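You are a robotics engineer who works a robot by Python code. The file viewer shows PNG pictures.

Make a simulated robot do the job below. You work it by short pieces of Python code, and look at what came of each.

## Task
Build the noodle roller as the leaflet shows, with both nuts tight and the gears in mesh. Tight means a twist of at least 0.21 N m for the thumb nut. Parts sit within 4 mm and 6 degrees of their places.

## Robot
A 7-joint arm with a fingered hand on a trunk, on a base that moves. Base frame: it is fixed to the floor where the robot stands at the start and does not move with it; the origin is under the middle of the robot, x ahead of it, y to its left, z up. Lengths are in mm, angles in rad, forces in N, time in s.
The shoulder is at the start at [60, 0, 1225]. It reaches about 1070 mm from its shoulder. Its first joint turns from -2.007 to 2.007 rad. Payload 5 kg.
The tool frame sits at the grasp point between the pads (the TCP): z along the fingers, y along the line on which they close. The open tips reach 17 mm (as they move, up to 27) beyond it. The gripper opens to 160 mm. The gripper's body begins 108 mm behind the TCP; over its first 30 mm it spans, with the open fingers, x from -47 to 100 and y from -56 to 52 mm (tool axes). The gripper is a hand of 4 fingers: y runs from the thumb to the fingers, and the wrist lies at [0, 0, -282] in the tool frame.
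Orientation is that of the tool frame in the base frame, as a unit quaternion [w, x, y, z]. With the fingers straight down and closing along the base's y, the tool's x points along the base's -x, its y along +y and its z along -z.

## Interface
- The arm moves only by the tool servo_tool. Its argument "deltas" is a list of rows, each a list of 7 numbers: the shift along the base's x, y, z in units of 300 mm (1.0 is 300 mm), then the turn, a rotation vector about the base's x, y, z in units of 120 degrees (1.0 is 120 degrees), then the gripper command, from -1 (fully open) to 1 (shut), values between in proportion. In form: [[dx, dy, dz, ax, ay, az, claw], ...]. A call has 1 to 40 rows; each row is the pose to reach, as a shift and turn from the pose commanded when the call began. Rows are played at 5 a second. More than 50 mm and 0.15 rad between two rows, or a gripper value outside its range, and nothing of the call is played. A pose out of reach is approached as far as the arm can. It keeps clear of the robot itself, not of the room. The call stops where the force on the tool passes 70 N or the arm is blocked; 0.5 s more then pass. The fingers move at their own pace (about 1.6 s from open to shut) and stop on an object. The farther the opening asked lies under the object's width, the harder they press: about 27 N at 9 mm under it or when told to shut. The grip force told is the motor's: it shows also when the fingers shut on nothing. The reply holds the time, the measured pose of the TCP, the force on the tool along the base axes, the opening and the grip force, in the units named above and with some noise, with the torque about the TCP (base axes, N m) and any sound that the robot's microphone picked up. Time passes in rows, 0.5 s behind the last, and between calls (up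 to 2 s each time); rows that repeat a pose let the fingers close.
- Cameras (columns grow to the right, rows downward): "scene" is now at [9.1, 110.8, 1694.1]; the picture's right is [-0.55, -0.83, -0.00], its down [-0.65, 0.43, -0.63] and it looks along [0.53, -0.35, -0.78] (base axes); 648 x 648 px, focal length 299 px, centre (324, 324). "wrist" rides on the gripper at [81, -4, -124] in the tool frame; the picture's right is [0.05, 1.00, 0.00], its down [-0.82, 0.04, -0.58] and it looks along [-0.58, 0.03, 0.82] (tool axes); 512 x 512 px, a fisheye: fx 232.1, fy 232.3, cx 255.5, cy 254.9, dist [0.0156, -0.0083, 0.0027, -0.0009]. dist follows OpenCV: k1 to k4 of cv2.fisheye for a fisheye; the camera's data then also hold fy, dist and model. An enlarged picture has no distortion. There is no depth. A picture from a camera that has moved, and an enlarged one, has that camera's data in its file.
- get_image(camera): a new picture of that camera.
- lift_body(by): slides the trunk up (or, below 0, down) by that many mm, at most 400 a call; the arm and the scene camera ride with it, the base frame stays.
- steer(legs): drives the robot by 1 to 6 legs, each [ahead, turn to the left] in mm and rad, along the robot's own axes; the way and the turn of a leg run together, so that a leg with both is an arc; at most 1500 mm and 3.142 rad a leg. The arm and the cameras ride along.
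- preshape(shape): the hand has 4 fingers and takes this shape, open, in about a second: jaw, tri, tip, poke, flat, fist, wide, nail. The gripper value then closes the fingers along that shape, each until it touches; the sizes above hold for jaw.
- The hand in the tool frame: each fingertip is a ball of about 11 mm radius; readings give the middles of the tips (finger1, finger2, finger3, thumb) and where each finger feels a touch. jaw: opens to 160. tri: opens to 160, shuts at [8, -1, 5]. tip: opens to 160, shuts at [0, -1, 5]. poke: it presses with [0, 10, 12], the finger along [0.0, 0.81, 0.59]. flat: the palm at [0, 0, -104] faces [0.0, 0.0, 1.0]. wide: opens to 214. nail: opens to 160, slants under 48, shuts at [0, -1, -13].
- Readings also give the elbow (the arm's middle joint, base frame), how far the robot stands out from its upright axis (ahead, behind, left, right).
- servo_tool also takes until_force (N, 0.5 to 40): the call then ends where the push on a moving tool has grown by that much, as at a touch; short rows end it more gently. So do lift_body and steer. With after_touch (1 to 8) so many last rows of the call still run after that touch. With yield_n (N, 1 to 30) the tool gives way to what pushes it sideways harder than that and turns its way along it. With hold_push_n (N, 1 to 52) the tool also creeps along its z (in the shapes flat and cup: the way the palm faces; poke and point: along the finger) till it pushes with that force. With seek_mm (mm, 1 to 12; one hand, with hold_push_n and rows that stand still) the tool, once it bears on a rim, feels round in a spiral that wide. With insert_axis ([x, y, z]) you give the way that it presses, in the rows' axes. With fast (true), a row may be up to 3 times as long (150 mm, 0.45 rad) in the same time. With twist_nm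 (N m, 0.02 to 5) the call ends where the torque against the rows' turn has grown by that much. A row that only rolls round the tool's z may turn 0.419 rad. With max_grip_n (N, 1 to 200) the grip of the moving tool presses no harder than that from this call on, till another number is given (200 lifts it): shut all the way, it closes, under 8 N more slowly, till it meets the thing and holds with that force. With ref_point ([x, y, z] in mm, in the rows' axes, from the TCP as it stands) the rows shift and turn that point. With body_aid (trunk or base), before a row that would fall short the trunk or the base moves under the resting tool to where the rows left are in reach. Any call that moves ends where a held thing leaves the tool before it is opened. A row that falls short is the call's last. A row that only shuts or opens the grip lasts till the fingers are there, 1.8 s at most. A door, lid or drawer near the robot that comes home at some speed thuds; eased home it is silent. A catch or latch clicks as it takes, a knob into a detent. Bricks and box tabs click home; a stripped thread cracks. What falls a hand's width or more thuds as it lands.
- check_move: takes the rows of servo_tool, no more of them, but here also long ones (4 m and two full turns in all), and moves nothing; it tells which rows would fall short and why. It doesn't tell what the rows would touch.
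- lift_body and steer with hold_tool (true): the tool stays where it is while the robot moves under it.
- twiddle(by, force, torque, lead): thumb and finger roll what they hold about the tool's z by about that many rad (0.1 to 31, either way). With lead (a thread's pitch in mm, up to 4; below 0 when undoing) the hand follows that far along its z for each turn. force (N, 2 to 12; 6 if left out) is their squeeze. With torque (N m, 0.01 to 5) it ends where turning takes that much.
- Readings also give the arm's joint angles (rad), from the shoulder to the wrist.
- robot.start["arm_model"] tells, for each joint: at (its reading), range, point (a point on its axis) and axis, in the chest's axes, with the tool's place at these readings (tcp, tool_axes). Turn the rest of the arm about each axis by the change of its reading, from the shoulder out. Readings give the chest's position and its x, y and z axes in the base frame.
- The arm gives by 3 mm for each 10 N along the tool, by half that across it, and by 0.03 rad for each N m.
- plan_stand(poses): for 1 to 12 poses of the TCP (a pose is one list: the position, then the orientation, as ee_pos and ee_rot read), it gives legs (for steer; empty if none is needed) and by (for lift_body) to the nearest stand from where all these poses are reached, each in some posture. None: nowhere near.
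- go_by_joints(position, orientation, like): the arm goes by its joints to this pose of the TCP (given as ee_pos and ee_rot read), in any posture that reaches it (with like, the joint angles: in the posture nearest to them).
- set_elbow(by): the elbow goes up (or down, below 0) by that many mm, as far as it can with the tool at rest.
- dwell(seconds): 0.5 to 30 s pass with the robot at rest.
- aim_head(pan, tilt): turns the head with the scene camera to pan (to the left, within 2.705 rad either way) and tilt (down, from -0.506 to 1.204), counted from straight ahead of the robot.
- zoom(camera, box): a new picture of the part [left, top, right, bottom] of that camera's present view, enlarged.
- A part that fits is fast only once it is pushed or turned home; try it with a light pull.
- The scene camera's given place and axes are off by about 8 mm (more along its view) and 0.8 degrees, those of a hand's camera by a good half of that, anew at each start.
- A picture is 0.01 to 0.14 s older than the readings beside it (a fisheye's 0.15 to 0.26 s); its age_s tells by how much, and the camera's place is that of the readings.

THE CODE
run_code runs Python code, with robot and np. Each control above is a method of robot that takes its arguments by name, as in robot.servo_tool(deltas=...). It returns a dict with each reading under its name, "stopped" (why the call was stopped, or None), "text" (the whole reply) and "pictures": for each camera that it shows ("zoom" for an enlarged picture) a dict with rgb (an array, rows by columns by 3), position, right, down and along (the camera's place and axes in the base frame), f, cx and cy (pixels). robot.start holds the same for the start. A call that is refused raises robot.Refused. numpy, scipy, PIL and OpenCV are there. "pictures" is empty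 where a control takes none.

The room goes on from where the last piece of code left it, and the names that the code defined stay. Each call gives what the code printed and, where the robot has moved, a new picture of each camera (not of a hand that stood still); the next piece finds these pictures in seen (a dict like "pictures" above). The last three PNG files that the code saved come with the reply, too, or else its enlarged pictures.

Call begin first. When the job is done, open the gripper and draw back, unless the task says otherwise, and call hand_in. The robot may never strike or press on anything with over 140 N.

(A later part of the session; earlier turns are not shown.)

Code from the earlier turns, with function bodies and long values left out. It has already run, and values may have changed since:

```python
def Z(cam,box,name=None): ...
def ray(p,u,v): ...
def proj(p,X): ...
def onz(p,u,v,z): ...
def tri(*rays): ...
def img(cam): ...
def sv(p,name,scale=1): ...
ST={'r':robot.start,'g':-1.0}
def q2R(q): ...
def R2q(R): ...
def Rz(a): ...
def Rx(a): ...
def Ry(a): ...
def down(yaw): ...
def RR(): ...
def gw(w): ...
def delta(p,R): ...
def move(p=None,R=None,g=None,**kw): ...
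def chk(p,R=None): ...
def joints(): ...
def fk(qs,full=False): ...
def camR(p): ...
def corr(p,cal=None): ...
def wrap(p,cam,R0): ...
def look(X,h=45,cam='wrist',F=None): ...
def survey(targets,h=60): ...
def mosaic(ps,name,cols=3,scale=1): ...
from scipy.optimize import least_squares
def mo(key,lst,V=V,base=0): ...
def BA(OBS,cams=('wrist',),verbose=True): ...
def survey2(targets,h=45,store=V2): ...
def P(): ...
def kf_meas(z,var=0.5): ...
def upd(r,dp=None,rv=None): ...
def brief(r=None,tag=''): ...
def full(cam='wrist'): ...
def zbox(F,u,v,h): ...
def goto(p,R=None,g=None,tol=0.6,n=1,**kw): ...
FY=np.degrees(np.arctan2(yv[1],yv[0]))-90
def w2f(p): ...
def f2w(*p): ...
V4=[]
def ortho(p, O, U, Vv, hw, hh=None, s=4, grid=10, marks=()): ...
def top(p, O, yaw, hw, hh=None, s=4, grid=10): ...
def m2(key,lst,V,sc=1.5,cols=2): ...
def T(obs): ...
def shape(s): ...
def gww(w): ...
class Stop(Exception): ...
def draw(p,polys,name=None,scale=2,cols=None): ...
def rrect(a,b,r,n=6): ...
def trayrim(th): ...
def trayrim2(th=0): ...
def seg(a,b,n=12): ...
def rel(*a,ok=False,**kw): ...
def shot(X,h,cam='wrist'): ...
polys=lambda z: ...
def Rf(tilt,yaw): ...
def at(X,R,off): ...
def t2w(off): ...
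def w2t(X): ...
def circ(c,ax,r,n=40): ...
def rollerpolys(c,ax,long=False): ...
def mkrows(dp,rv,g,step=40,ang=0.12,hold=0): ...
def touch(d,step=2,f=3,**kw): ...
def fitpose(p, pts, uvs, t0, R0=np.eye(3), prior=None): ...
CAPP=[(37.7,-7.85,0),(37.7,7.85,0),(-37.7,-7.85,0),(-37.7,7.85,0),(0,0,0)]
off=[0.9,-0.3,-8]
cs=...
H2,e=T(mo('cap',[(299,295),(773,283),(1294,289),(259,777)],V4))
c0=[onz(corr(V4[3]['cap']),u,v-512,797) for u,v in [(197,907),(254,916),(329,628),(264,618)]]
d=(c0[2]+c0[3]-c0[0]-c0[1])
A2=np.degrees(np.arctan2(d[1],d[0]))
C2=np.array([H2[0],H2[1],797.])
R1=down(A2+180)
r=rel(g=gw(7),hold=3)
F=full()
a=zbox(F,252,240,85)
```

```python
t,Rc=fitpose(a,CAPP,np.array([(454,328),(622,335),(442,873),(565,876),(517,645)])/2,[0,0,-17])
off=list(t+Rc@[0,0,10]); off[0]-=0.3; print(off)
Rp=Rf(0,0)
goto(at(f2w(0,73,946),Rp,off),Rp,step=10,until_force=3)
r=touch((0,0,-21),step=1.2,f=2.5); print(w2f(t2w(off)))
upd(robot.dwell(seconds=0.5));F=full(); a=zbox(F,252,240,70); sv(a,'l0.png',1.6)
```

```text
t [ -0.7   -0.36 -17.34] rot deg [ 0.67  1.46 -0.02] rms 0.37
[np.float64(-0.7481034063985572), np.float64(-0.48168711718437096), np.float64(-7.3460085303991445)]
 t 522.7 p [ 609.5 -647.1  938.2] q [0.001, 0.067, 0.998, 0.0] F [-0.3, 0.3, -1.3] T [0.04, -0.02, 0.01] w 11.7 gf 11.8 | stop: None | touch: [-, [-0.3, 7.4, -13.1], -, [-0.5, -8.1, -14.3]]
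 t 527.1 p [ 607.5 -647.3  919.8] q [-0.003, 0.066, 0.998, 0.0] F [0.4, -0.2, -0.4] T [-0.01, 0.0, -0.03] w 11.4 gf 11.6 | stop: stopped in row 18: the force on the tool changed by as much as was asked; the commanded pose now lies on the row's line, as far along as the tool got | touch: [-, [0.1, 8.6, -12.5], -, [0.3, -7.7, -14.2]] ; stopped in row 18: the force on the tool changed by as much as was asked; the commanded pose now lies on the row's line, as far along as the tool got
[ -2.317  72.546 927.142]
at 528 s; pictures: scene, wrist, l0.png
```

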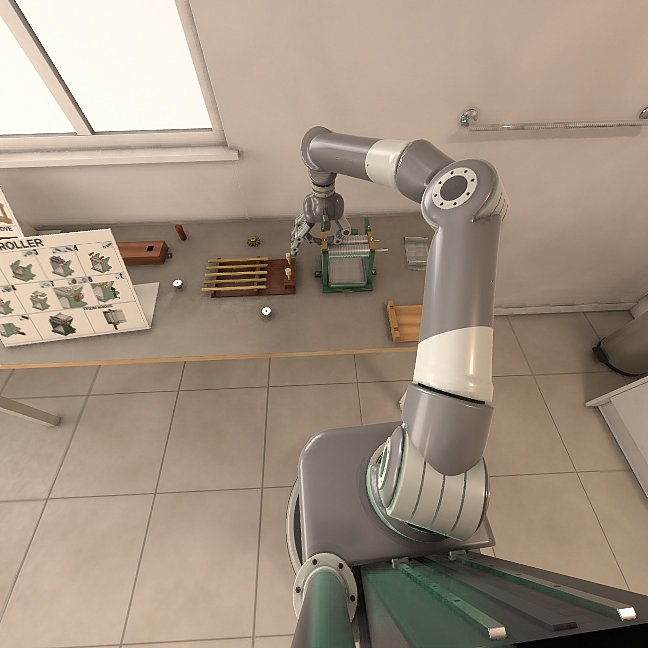

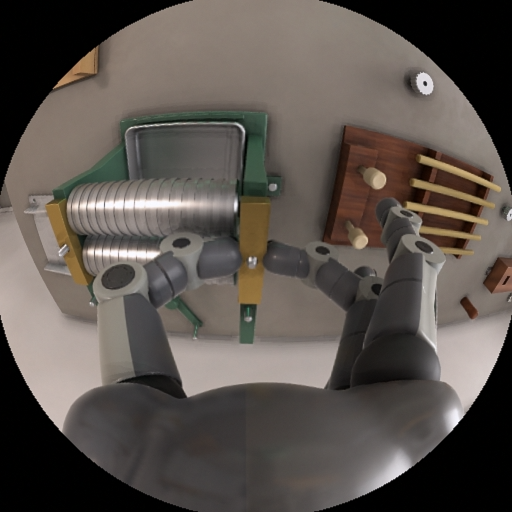

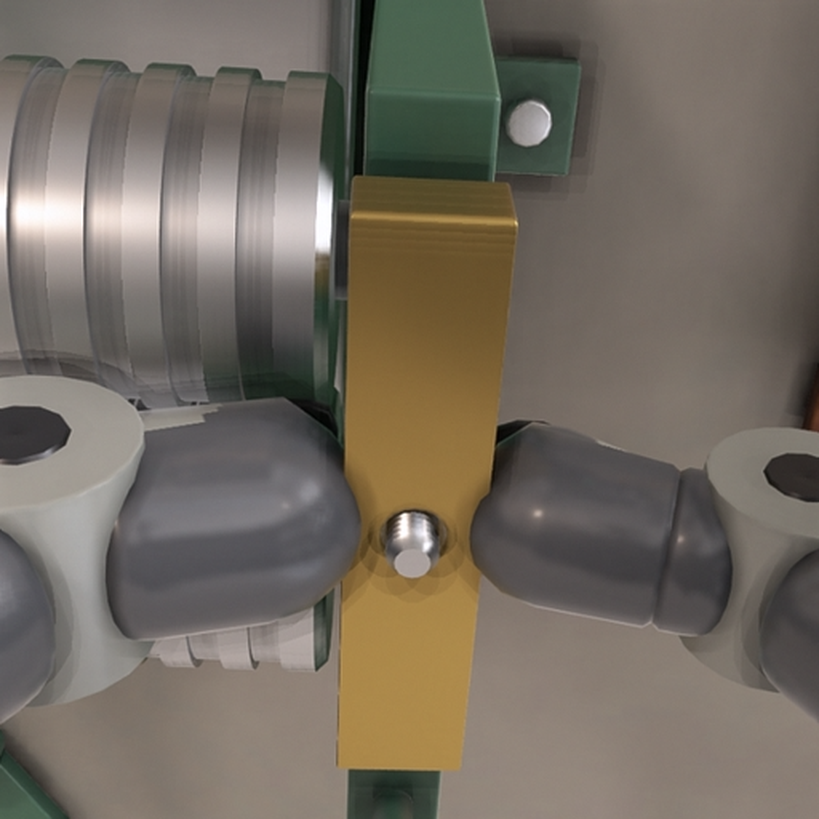

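```python
rel((0,0,0.6))
rel(g=gw(30),hold=3)
rel((0,0,50),step=10,until_force=4)
goto(f2w(-40,40,1010),Rf(0,90),n=0)
goto(f2w(-70,0,1000),Rf(0,180))
shape('tip')
a=shot(f2w(0,0,928),100)
sv(top(a,f2w(0,0,928),FY,100,50,s=7),'l0.png')
sv(look(f2w(0,0,920),45,'scene'),'l1.png',1.5)
N2,e=T(mo('n2',[(752,793-512)],[V4[0]])[:0]+[(V4[0]['n2'],752-512,793-512),(V4[1]['n2'],1241-1024,796-512),(V4[3]['n2'],204,1331-1024)]); print(N2,e)
N1,e=T([(V4[3]['n1'],856-512,1375-1024)]+m2('tray',[(486,15),(1414,110)],V4)); print(N1,e)
```

```text
t 528.2 p [ 608.6 -647.7  920.5] q [-0.003, 0.066, 0.998, 0.0] F [0.4, -0.7, -1.0] T [-0.02, 0.0, 0.06] w 11.5 gf 12.3 | stop: None | touch: [-, [1.0, 8.5, -13.1], -, [-0.5, -8.2, -13.9]]
 t 530.4 p [ 608.6 -647.7  920.5] q [-0.003, 0.066, 0.998, 0.0] F [0.2, -0.1, 0.7] T [-0.01, -0.02, 0.01] w 29.8 gf 0.3 | stop: None | mean force: [0.27, 0.14, -0.26]
 t 532.8 p [ 608.3 -647.6  970.6] q [-0.002, 0.066, 0.998, 0.0] F [0.2, 0.2, -0.6] T [-0.01, 0.0, 0.01] w 29.9 gf 0.2 | stop: None | 
 t 537.0 p [ 565.9 -673.8 1009.4] q [-0.001, -0.658, 0.753, 0.0] F [-0.7, 0.1, 0.4] T [0.01, 0.02, 0.02] w 29.9 gf 0.0 | stop: None | 
 t 541.9 p [ 531.6 -711.4  999.8] q [0.002, 0.998, -0.066, 0.002] F [-0.7, -0.1, 0.0] T [0.01, -0.01, -0.04] w 29.9 gf 0.1 | stop: None | 
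Traceback (most recent call last):
  File "code54", line 11, in <module>
    N2,e=T(mo('n2',[(752,793-512)],[V4[0]])[:0]+[(V4[0]['n2'],752-512,793-512),(V4[1]['n2'],1241-1024,796-512),(V4[3]['n2'],204,1331-1024)]); print(N2,e)
           ~~^^^^^^^^^^^^^^^^^^^^^^^^^^^^^^
  File "code12", line 7, in mo
    out.append((V[base+i][key],u%512,v%512))
                ~^^^^^^^^
IndexError: list index out of range
at 543 s; pictures: scene, wrist, l0.png, l1.png
```

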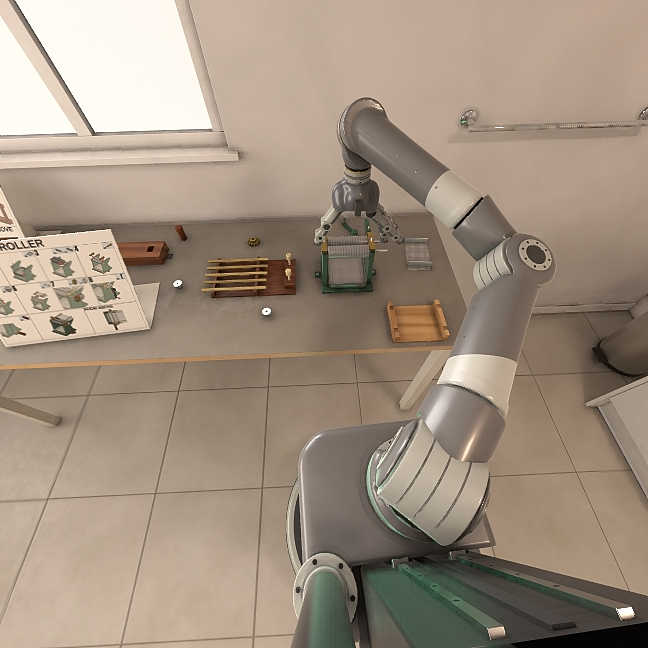

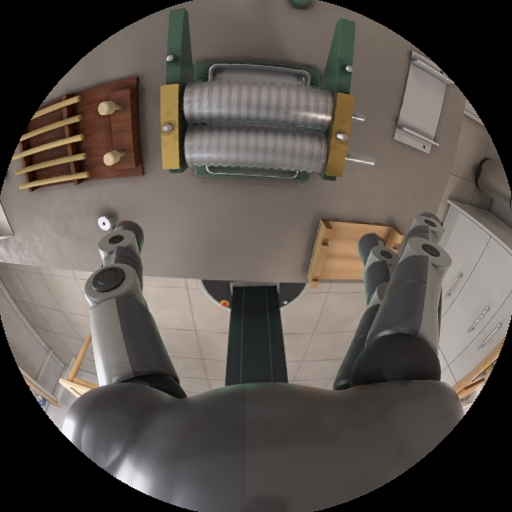

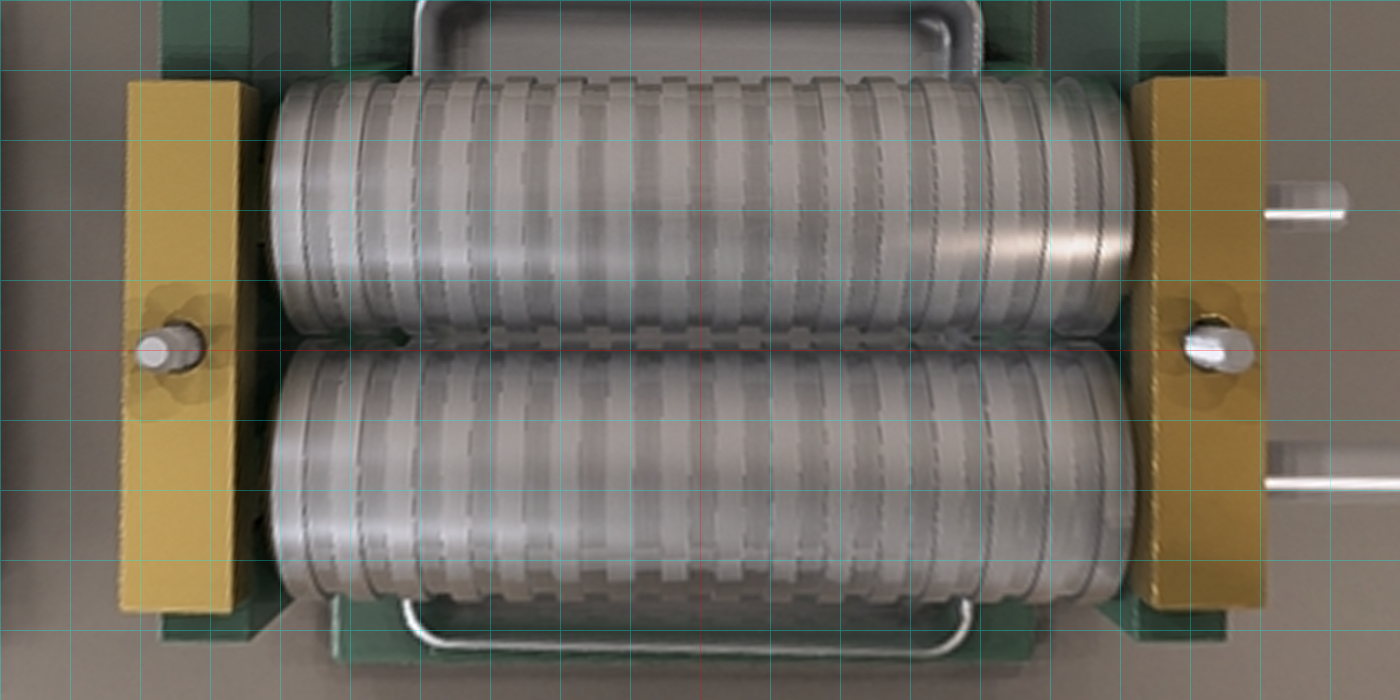

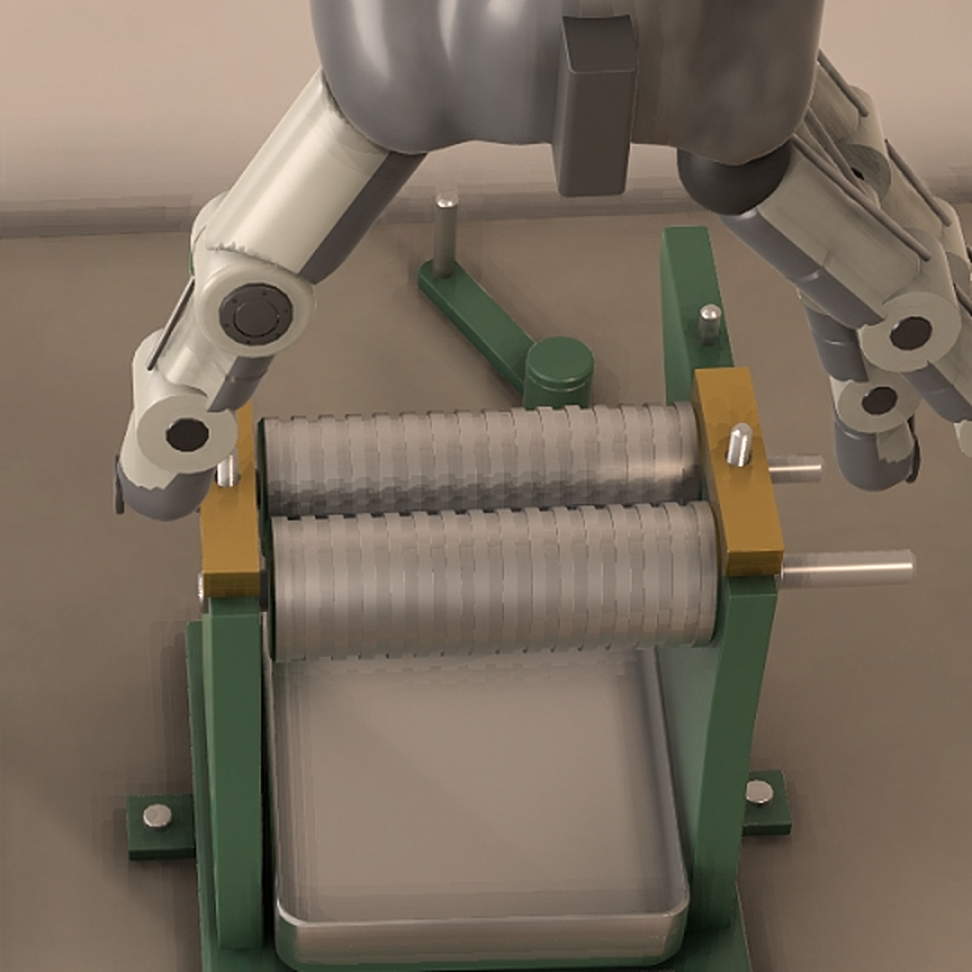

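```python
N2,e=T([(V4[0]['n2'],752-512,793-512),(V4[1]['n2'],1241-1024,796-512),(V4[3]['n2'],204,1331-1024)]); print(N2,e)
N1,e=T([(V4[3]['n1'],856-512,1375-1024)]+m2('tray',[(486,15),(1414,110)],V4)); print(N1,e)
upd(robot.set_elbow(by=150)); joints()
R1=Rf(0,180)
goto(N2+[0,0,200],R1,g=gw(46),n=0)
upd(robot.set_elbow(by=100)); joints()
goto(at(N2,R1,[0,-1.2,45]),R1)
a=shot(N2,45)
sv(top(a,N2,FY,25,25,s=14,grid=5),'l0.png'); print(w2t(N2))
sv(look(N2,20,'scene'),'l1.png')
```

```text
[ 475.727 -439.268  801.454] [0.1, 0.6, 0.5]
[ 646.199 -151.141  799.081] [0.2, 0.2, 0.4]
J [0.771, 1.031, 1.391, 1.503, 2.66, -1.749, -0.318] elbow [181.9, -899.1, 1310.3] trunk [-724.0, 266.0] xy [-128.5, -670.8, -0.068] out [769.0, 302.0, 345.0, 345.0]
 t 547.8 p [ 475.3 -438.3 1001.9] q [-0.003, 0.998, -0.064, 0.002] F [0.1, -0.5, 0.1] T [0.0, 0.03, 0.04] w 46.6 gf 0.0 | stop: None | 
J [0.244, 0.812, 1.129, 1.539, 2.827, -1.513, -0.082] elbow [221.2, -729.8, 1367.1] trunk [-724.0, 266.0] xy [-128.5, -670.8, -0.068] out [694.0, 302.0, 359.0, 345.0]
 t 550.8 p [ 475.5 -440.1  847.2] q [0.0, 0.998, -0.067, -0.002] F [0.1, 0.6, 0.9] T [0.0, 0.0, 0.03] w 47.0 gf 0.1 | stop: None | 
[-0.146 -0.834 46.141]
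at 551 s; pictures: scene, wrist, l0.png, l1.png
```

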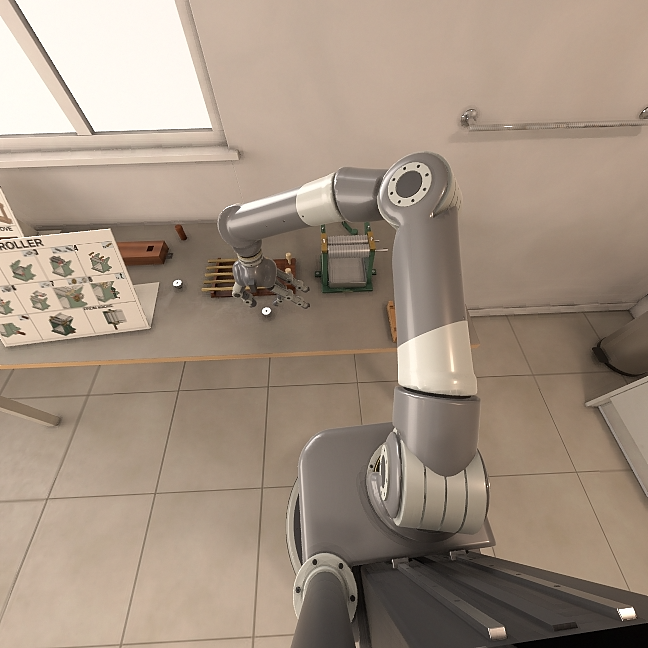

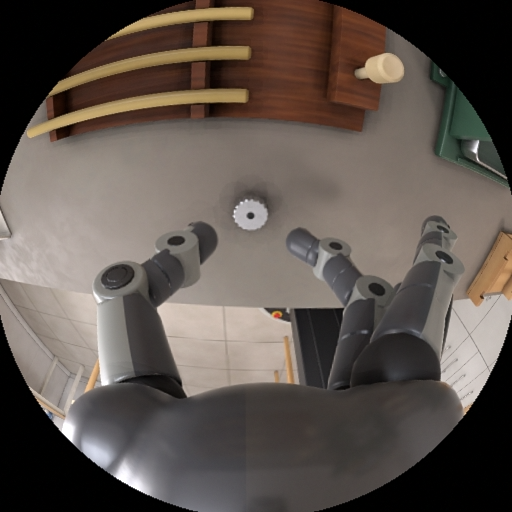

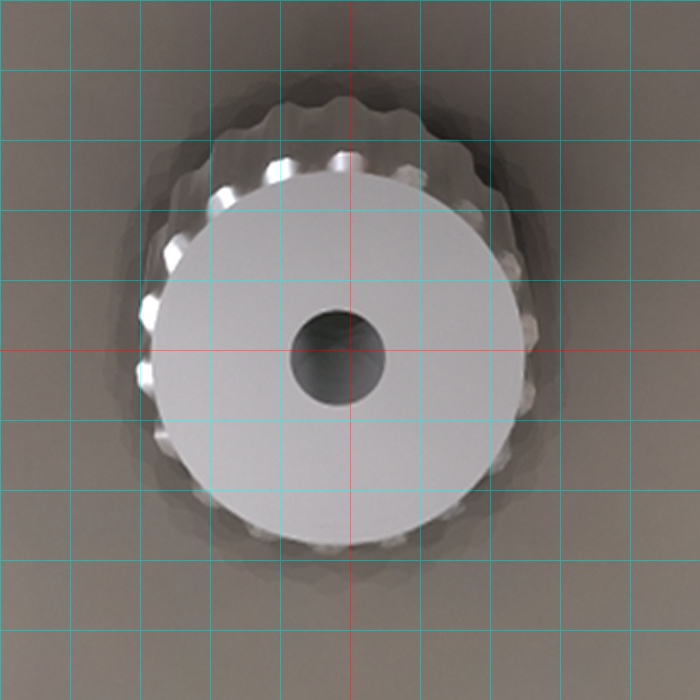

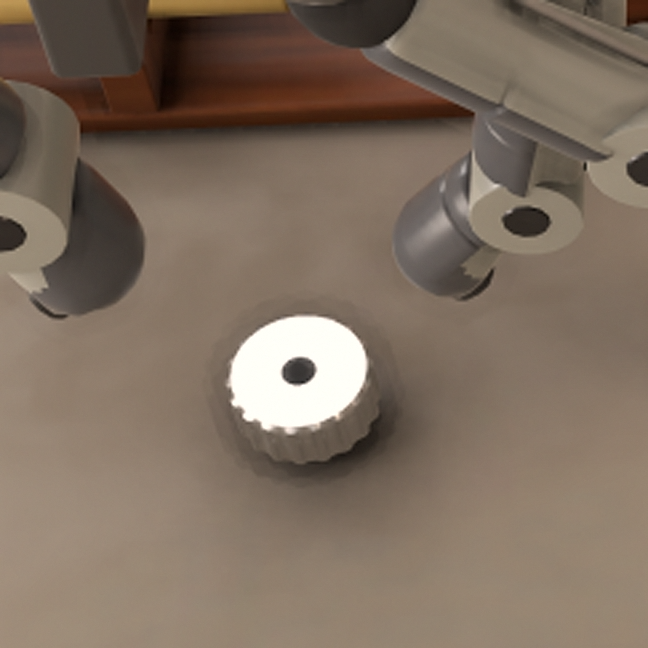

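```python
rel(RR()@[-0.6,-0.5,0]+[0,0,-38],step=10,until_force=3)
r=touch((0,0,-14),step=1.5,f=2.5)
rel((0,0,0.8),hold=1)
r=rel(g=gw(31),hold=1); r=rel(g=gw(19),hold=4,max_grip_n=10); print(r['fingertips'])
r=rel((0,0,20),step=5,hold=2); print(r['fingertips'])
F=full(); a=zbox(F,252,238,50); sv(a,'l0.png',2)
sv(look(P(),20,'scene'),'l1.png')
```

```text
t 553.3 p [ 475.2 -439.6  808.7] q [0.0, 0.998, -0.067, -0.002] F [1.6, 0.5, 0.3] T [0.01, 0.0, 0.02] w 47.0 gf 0.1 | stop: None | 
 t 555.7 p [ 474.8 -441.1  799. ] q [0.001, 0.998, -0.067, -0.002] F [0.1, 0.7, 0.8] T [-0.01, 0.0, 0.02] w 47.4 gf 0.1 | stop: stopped in row 9: the force on the tool changed by as much as was asked; the commanded pose now lies on the row's line, as far along as the tool got | touch: [-, [2.6, 33.7, 19.2], -, -] ; stopped in row 9: the force on the tool changed by as much as was asked; the commanded pose now lies on the row's line, as far along as the tool got
 t 556.5 p [ 474.8 -441.2  799.6] q [0.001, 0.998, -0.067, -0.002] F [-1.2, -0.3, 1.6] T [-0.02, 0.0, 0.0] w 45.9 gf 0.0 | stop: None | touch: [-, [1.8, 32.9, 18.2], -, -]
 t 557.8 p [ 475.1 -439.7  799.5] q [0.0, 0.998, -0.067, -0.001] F [-0.1, 0.1, 2.1] T [0.02, 0.02, -0.01] w 31.2 gf 0.1 | stop: stopped in row 2: the held thing left the tool; the commanded pose is now the measured one | mean force: [-0.16, 0.09, 1.3] ; touch: [-, [2.3, 25.6, 19.0], -, [3.2, -32.0, 18.7]] ; stopped in row 2: the held thing left the tool; the commanded pose is now the measured one
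Traceback (most recent call last):
  File "code56", line 5, in <module>
    r=rel(g=gw(31),hold=1); r=rel(g=gw(19),hold=4,max_grip_n=10); print(r['fingertips'])
  File "code31", line 5, in rel
    if r['stopped'] and not ok: raise Stop(r['stopped'])
                                ^^^^^^^^^^^^^^^^^^^^^^^^
Stop: stopped in row 2: the held thing left the tool; the commanded pose is now the measured one
at 558 s; pictures: scene, wrist
```

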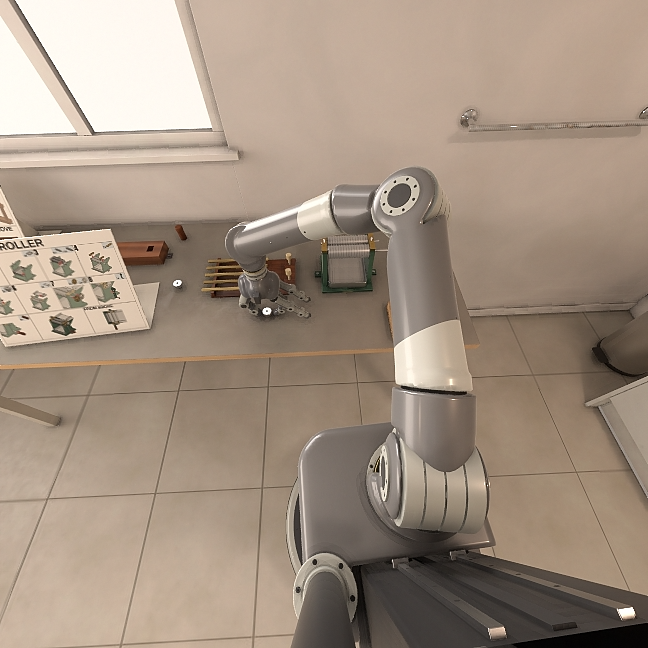

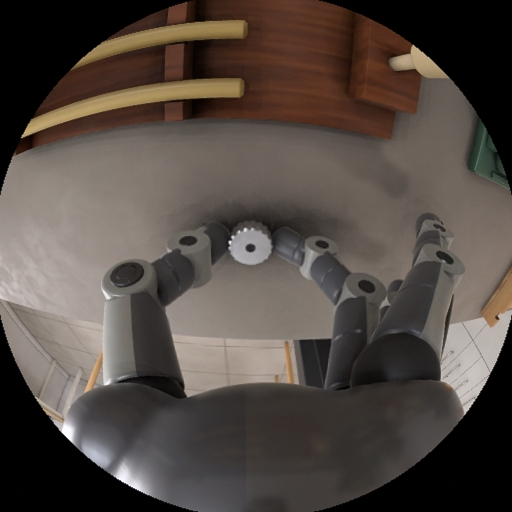

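```python
rel((0,0,0.6),hold=1)
r=rel(g=gw(19),hold=4,max_grip_n=10); print(r['fingertips'])
r=rel((0,0,20),step=5,hold=2); print(r['fingertips'])
F=full(); a=zbox(F,252,238,50); sv(a,'l0.png',2)
sv(look(P(),20,'scene'),'l1.png')
```

```text
t 558.3 p [ 475.1 -439.7  800.1] q [0.0, 0.998, -0.067, -0.002] F [0.4, -0.7, 1.7] T [0.05, 0.0, 0.02] w 30.2 gf 0.2 | stop: None | touch: [-, [2.7, 26.2, 18.8], -, [2.3, -32.1, 18.5]]
 t 559.8 p [ 475.4 -440.   798.8] q [-0.001, 0.998, -0.067, -0.002] F [0.3, 0.7, 1.7] T [0.11, 0.0, -0.02] w 22.5 gf 10.2 | stop: None | mean force: [0.15, 0.5, 1.61] ; touch: [-, [-1.0, 13.1, 5.4], -, [1.1, -15.8, 6.8]]
[[30.4, 101.1, 2.2], [0.5, 21.1, 5.5], [-30.6, 101.4, 1.6], [-0.5, -23.4, 5.2]]
 t 561.5 p [ 474.9 -440.4  818.5] q [0.0, 0.998, -0.067, -0.002] F [-0.1, -0.6, -0.2] T [0.0, -0.01, 0.0] w 22.5 gf 10.2 | stop: None | mean force: [0.24, 0.1, -0.44] ; touch: [-, [-1.8, 13.5, 6.0], -, [1.3, -12.7, 4.0]]
[[29.9, 99.1, 3.1], [0.5, 21.1, 5.5], [-29.7, 95.1, 3.8], [-0.1, -23.2, 3.5]]
at 562 s; pictures: scene, wrist, l0.png, l1.png
```

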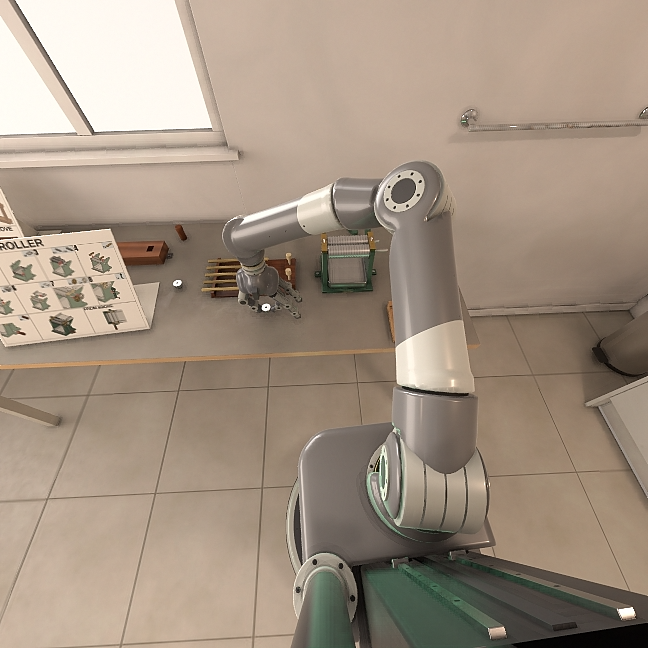

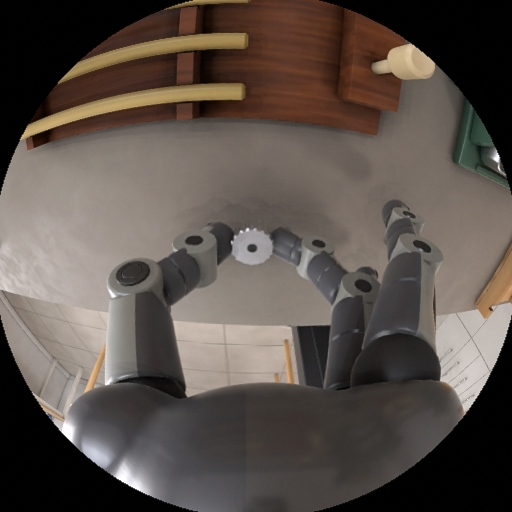

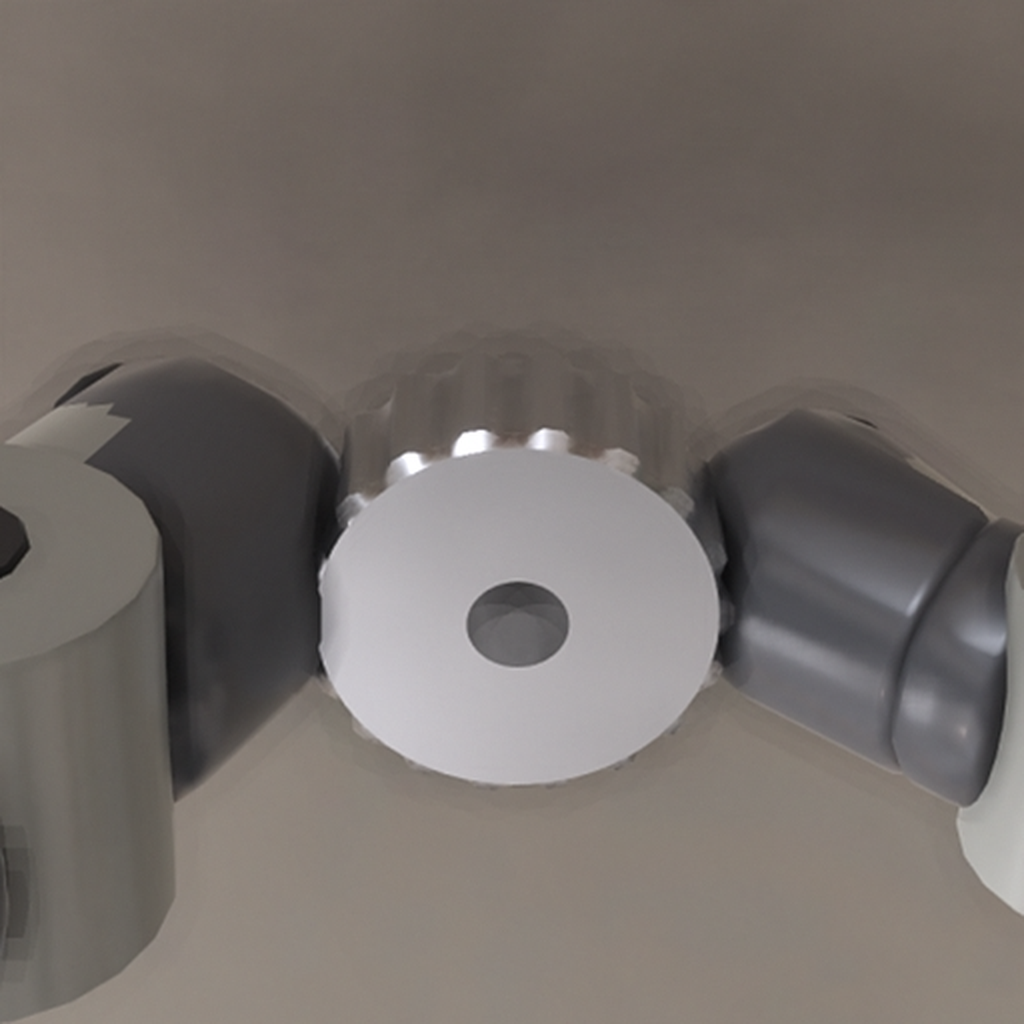

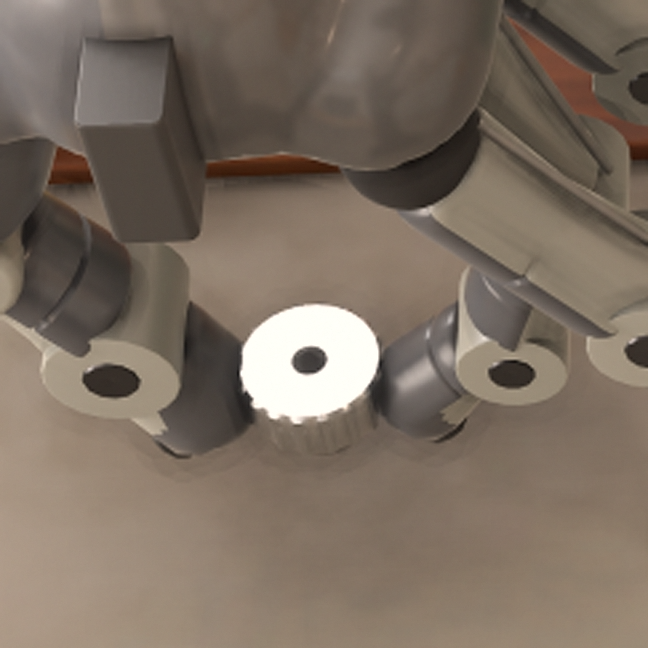

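```python
from scipy.ndimage import map_coordinates,gaussian_filter
def fitcirc(p,c0,n0,r,search=1.0,fixn=False,freer=False,sign=0,arc=None,iters=3,tool=True,show=None,fixz=False):
    p=corr(p); g=gaussian_filter(p['rgb'].astype(float).mean(2),0.8)
    tR,tp=(p['tR'],p['tp']) if tool else (np.eye(3),np.zeros(3))
    c=np.array(c0,float); n=np.array(n0,float)/np.linalg.norm(n0); n00=n.copy();c00=c.copy()
    u0=np.cross(n,[0,1,0] if abs(n[1])<0.9 else [1,0,0]);u0/=np.linalg.norm(u0);v0=np.cross(n,u0)
    th=np.radians(np.arange(0,360,4.) if arc is None else np.array(arc,float))
    for it in range(iters):
        u=u0-n*(u0@n);u/=np.linalg.norm(u);v=np.cross(n,u)
        s=np.linspace(-search,search,41)*(1 if it==0 else 0.5); E=[]
        for t in th:
            d=np.cos(t)*u+np.sin(t)*v
            uv=proj(p,(tR@(c+(r+s)[:,None]*d).T).T+tp)
            val=map_coordinates(g,[uv[:,1],uv[:,0]],order=1); gr=np.gradient(val)
            k=np.argmax(np.abs(gr) if sign==0 else sign*gr); E.append(uv[k])
        E=np.array(E); rays=[ray(p,*e) for e in E]
        o=tR.T@(rays[0][0]-tp); D=np.array([tR.T@d for _,d in rays])
        def res(x):
            nn=n00+x[3]*u0+x[4]*v0; nn=nn/np.linalg.norm(nn)
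            X=o+D*(((x[:3]-o)@nn)/(D@nn))[:,None]
            return np.r_[np.linalg.norm(X-x[:3],axis=1)-x[5],x[3:5]*(1e3 if fixn else 0.5),(x[5]-r)*(1e-3 if freer else 100),((x[:3]-c00)@n00)*(100 if fixz else 1e-3)]
        so=least_squares(res,np.r_[c,0,0,r],loss='cauchy',f_scale=0.1); x=so.x
        c=x[:3]; n=n00+x[3]*u0+x[4]*v0; n/=np.linalg.norm(n)
        if freer: r=x[5]
    print('c',c.round(2),'n',n.round(3),'r',round(x[5],2),'med res',np.median(np.abs(so.fun[:-4])).round(3))
    if show: draw(p,[(tR@circ(c,n,x[5]).T).T+tp,tR@c+tp],show,scale=1.5)
    return c,n
c,n=fitcirc(a,[0,-0.3,-2],[0,0,1],13.35,search=1.5,sign=-1)
rel((0,0,60),step=15)
goto(N2+[0,0,220],R1,n=0,step=30)
goto(f2w(-30,-73,1015),Rf(0,180),n=0,step=30)
goto(f2w(0,-73,985),Rf(0,180),step=20); upd(robot.set_elbow(by=100)); joints()
upd(robot.dwell(seconds=0.5));F=full(); a=zbox(F,252,228,50)
c,n=fitcirc(a,c,n,13.35,search=1.0,sign=-1,show='l0.png')
```

```text
c [-0.11 -0.48 -3.49] n [-0.003 -0.004  1.   ] r 13.35 med res 0.047
 t 563.2 p [ 475.2 -441.2  879.3] q [0.0, 0.998, -0.067, -0.002] F [0.0, -0.5, -1.4] T [-0.01, -0.01, 0.0] w 22.5 gf 10.5 | stop: None | touch: [-, [-1.1, 13.0, 6.2], -, [0.4, -13.3, 3.3]]
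 t 565.3 p [ 475.1 -439.1 1020.4] q [0.0, 0.998, -0.067, -0.002] F [0.1, -0.8, -0.7] T [-0.03, 0.03, -0.01] w 22.5 gf 9.6 | stop: None | touch: [-, [-0.8, 13.2, 5.4], -, [1.7, -12.9, 3.7]]
 t 569.4 p [ 561.4 -787.3 1014.6] q [0.002, 0.998, -0.065, 0.002] F [0.7, 0.7, -1.0] T [-0.03, -0.01, 0.0] w 22.5 gf 9.8 | stop: None | touch: [-, [-0.1, 12.9, 5.4], -, [0.6, -12.6, 4.0]]
 t 571.6 p [ 591.8 -792.6  985.2] q [0.002, 0.998, -0.065, 0.001] F [-0.1, -0.3, -1.1] T [0.02, 0.01, 0.03] w 22.5 gf 10.2 | stop: None | touch: [-, [0.4, 13.1, 5.5], -, [1.1, -13.2, 3.8]]
J [0.62, 0.955, 0.991, 1.199, 2.854, -1.63, -0.716] elbow [207.2, -860.2, 1322.1] trunk [-724.0, 266.0] xy [-128.5, -670.8, -0.068] out [835.0, 302.0, 345.0, 345.0]
c [-0.08 -0.47 -3.38] n [ 0.002 -0.011  1.   ] r 13.35 med res 0.024
at 573 s; pictures: scene, wrist, l0.png
```

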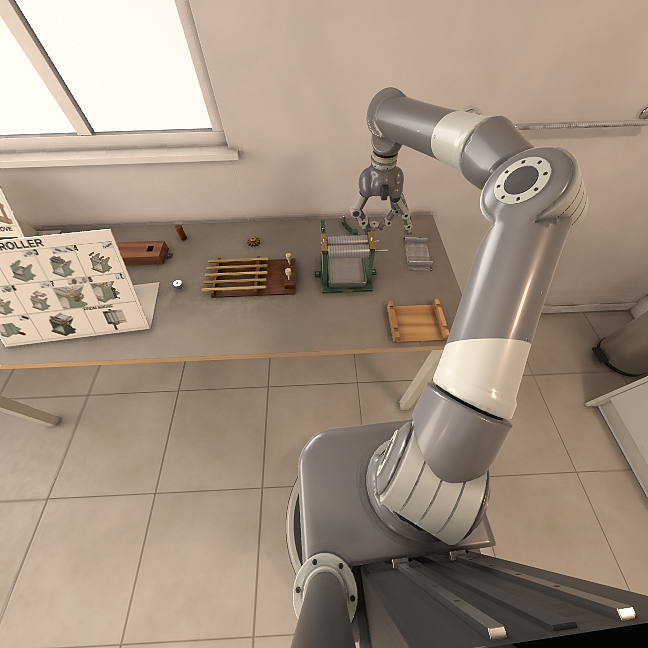

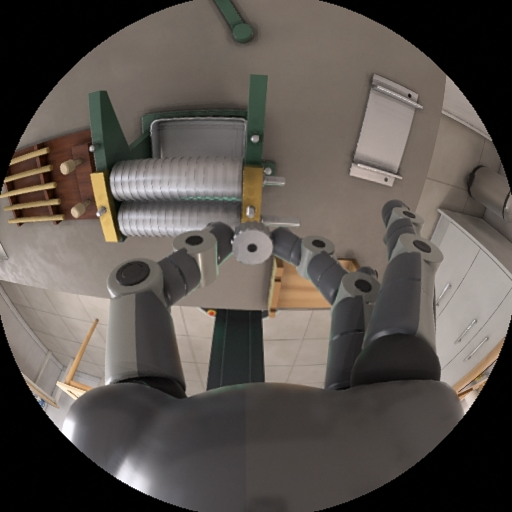

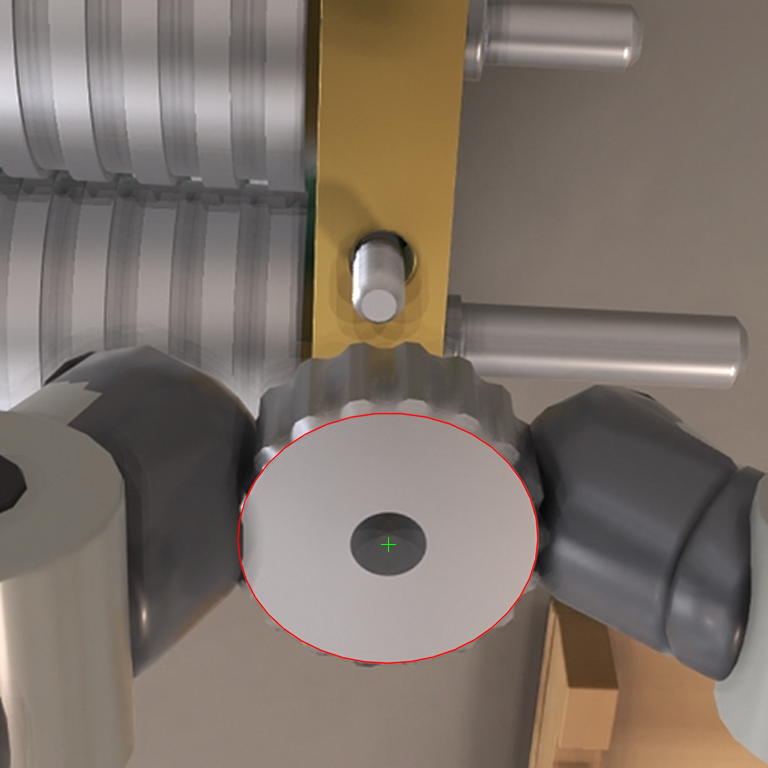

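```python
X=onz(corr(a),378/1.5,305/1.5,940); print(w2f(X),w2t(X))
dx=w2t(X)-np.array([-0.1,-0.55,0]); dx[2]=0
rel(RR()@dx+[0,0,-22],step=10,until_force=3)
r=touch((0,0,-16),step=1.0,f=2.5); print(w2f(P()))
upd(robot.dwell(seconds=1)); brief()
F=full(); a=zbox(F,252,235,50)
c,n=fitcirc(a,c,n,13.35,search=1.0,sign=-1,show='l0.png')
sv(look(f2w(0,-73,940),24,'scene'),'l1.png')
```

```text
[ -0.596 -73.362 940.   ] [-0.872 -1.529 46.766]
 t 574.8 p [ 591.1 -792.9  964.9] q [0.002, 0.998, -0.066, 0.0] F [0.0, 0.0, -0.6] T [-0.01, -0.02, -0.01] w 22.4 gf 10.0 | stop: None | touch: [-, [0.6, 12.9, 6.3], -, [1.2, -12.5, 4.2]]
 t 578.1 p [ 592.2 -791.9  952.8] q [0.003, 0.998, -0.065, 0.001] F [-0.9, 0.8, 0.0] T [-0.05, 0.01, 0.01] w 22.5 gf 9.8 | stop: stopped in row 14: the force on the tool changed by as much as was asked; the commanded pose now lies on the row's line, as far along as the tool got | touch: [-, [-0.1, 13.3, 6.6], -, [0.6, -13.5, 3.5]] ; stopped in row 14: the force on the tool changed by as much as was asked; the commanded pose now lies on the row's line, as far along as the tool got
[  0.618 -72.334 952.8  ]
 t 579.1 p [ 592.1 -792.   952.8] q [0.002, 0.998, -0.065, 0.001] F [-0.6, 2.5, 0.7] T [-0.03, -0.01, 0.01] w 22.5 gf 9.9 | stop: None | mean force: [0.23, 2.16, 0.23] ; touch: [-, [-0.5, 12.6, 6.7], -, [1.1, -13.3, 4.5]]
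c [ 0.05 -0.64 -3.72] n [ 0.002 -0.002  1.   ] r 13.35 med res 0.029
at 579 s; pictures: scene, wrist, l0.png, l1.png
```

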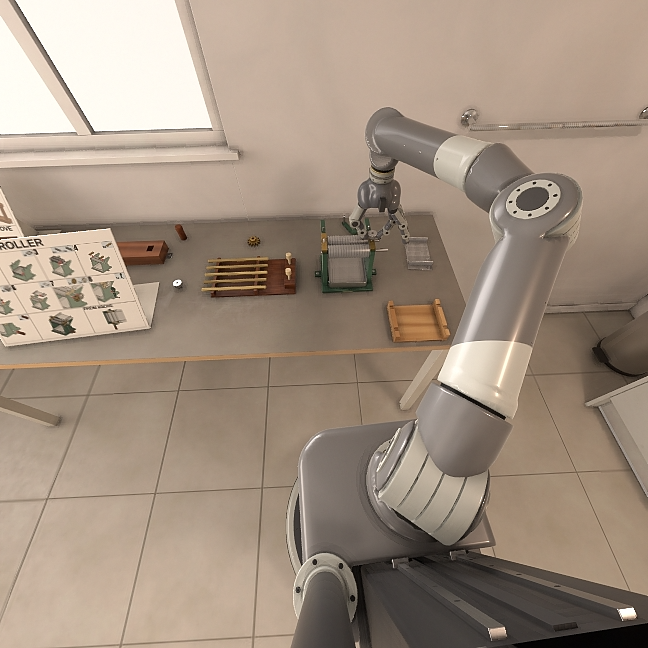

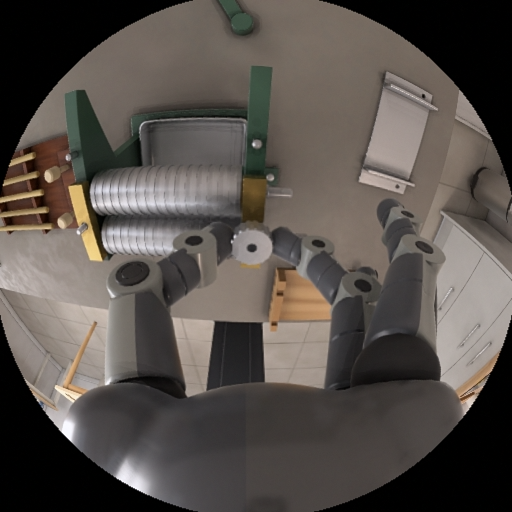

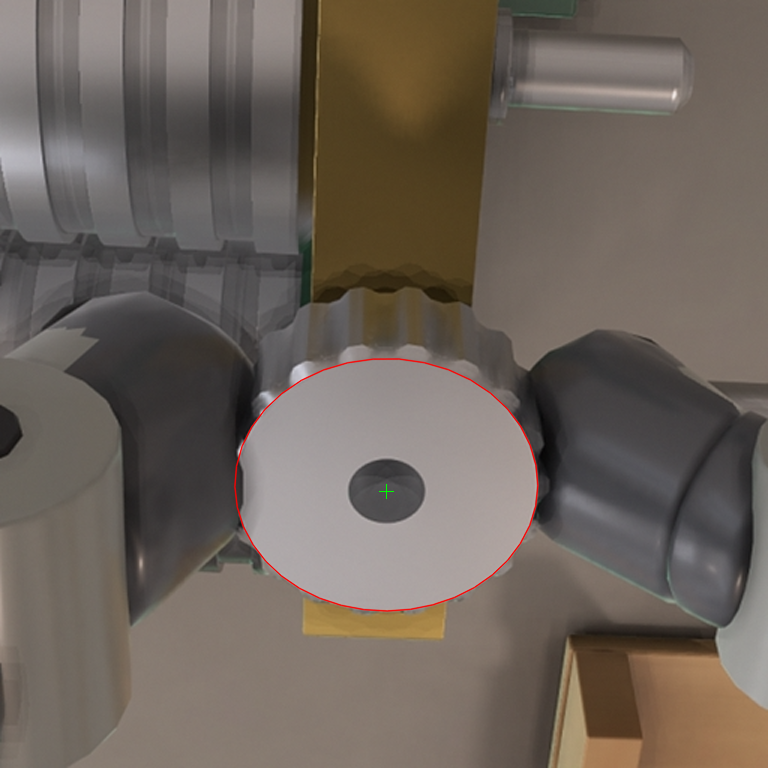

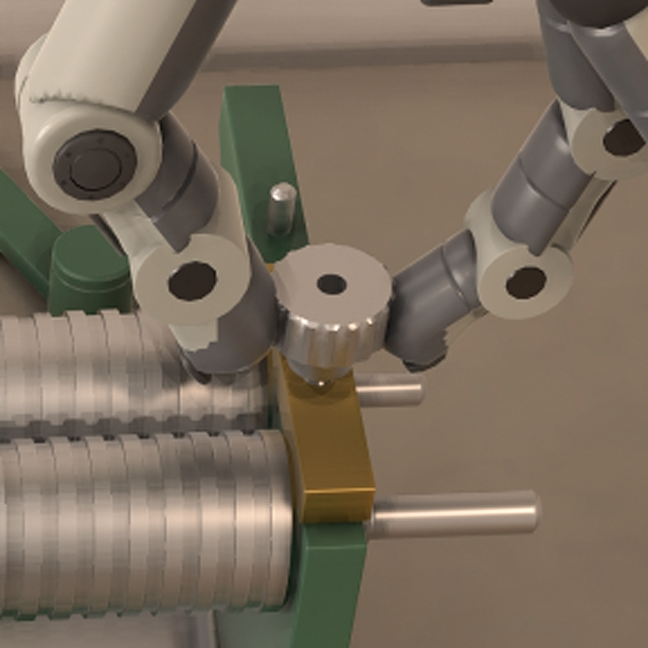

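```python
rel((0,0.35,-0.4),hold=2,max_grip_n=200,g=gw(21))
def tw(**kw):
    r=robot.twiddle(**kw); upd(r); brief(r); ST['g']=gw(r['grip_width']); return r
def nutview(name='l0.png',c0=None):
    F=full(); a=zbox(F,252,235,50)
    c,n=fitcirc(a,c0 if c0 is not None else [0,-0.6,-3.5],[0,0,1],13.35,search=1.6,sign=-1,show=name)
    X=a['tR']@c+a['tp']; print('nut top in frame',w2f(X).round(2)); return a
r=tw(by=6.28,force=6,torque=0.15,lead=1.0)
nutview(); sv(look(f2w(0,-73,940),24,'scene'),'l1.png')
```

```text
t 579.9 p [ 592.3 -792.7  951.7] q [0.002, 0.998, -0.065, 0.001] F [0.5, 1.2, 2.7] T [-0.05, -0.02, 0.01] w 23.0 gf 6.0 | stop: None | mean force: [-0.37, 1.38, 2.2] ; touch: [-, [0.2, 13.4, 5.8], -, [0.5, -13.8, 3.8]]
 t 598.9 p [ 592.7 -792.9  950.3] q [0.0, 0.062, 0.998, 0.001] F [-0.7, 0.6, -0.7] T [-0.01, 0.02, 0.01] w 31.4 gf 0.0 | stop: None | mean force: [-0.43, -0.1, -0.65] ; fingers rolled: 6.283 ; strokes: 3
c [ 1.17  0.39 -2.64] n [-0.109 -0.023  0.994] r 13.35 med res 0.168
nut top in frame [  0.64 -73.92 953.43]
at 599 s; pictures: scene, wrist, l0.png, l1.png
```

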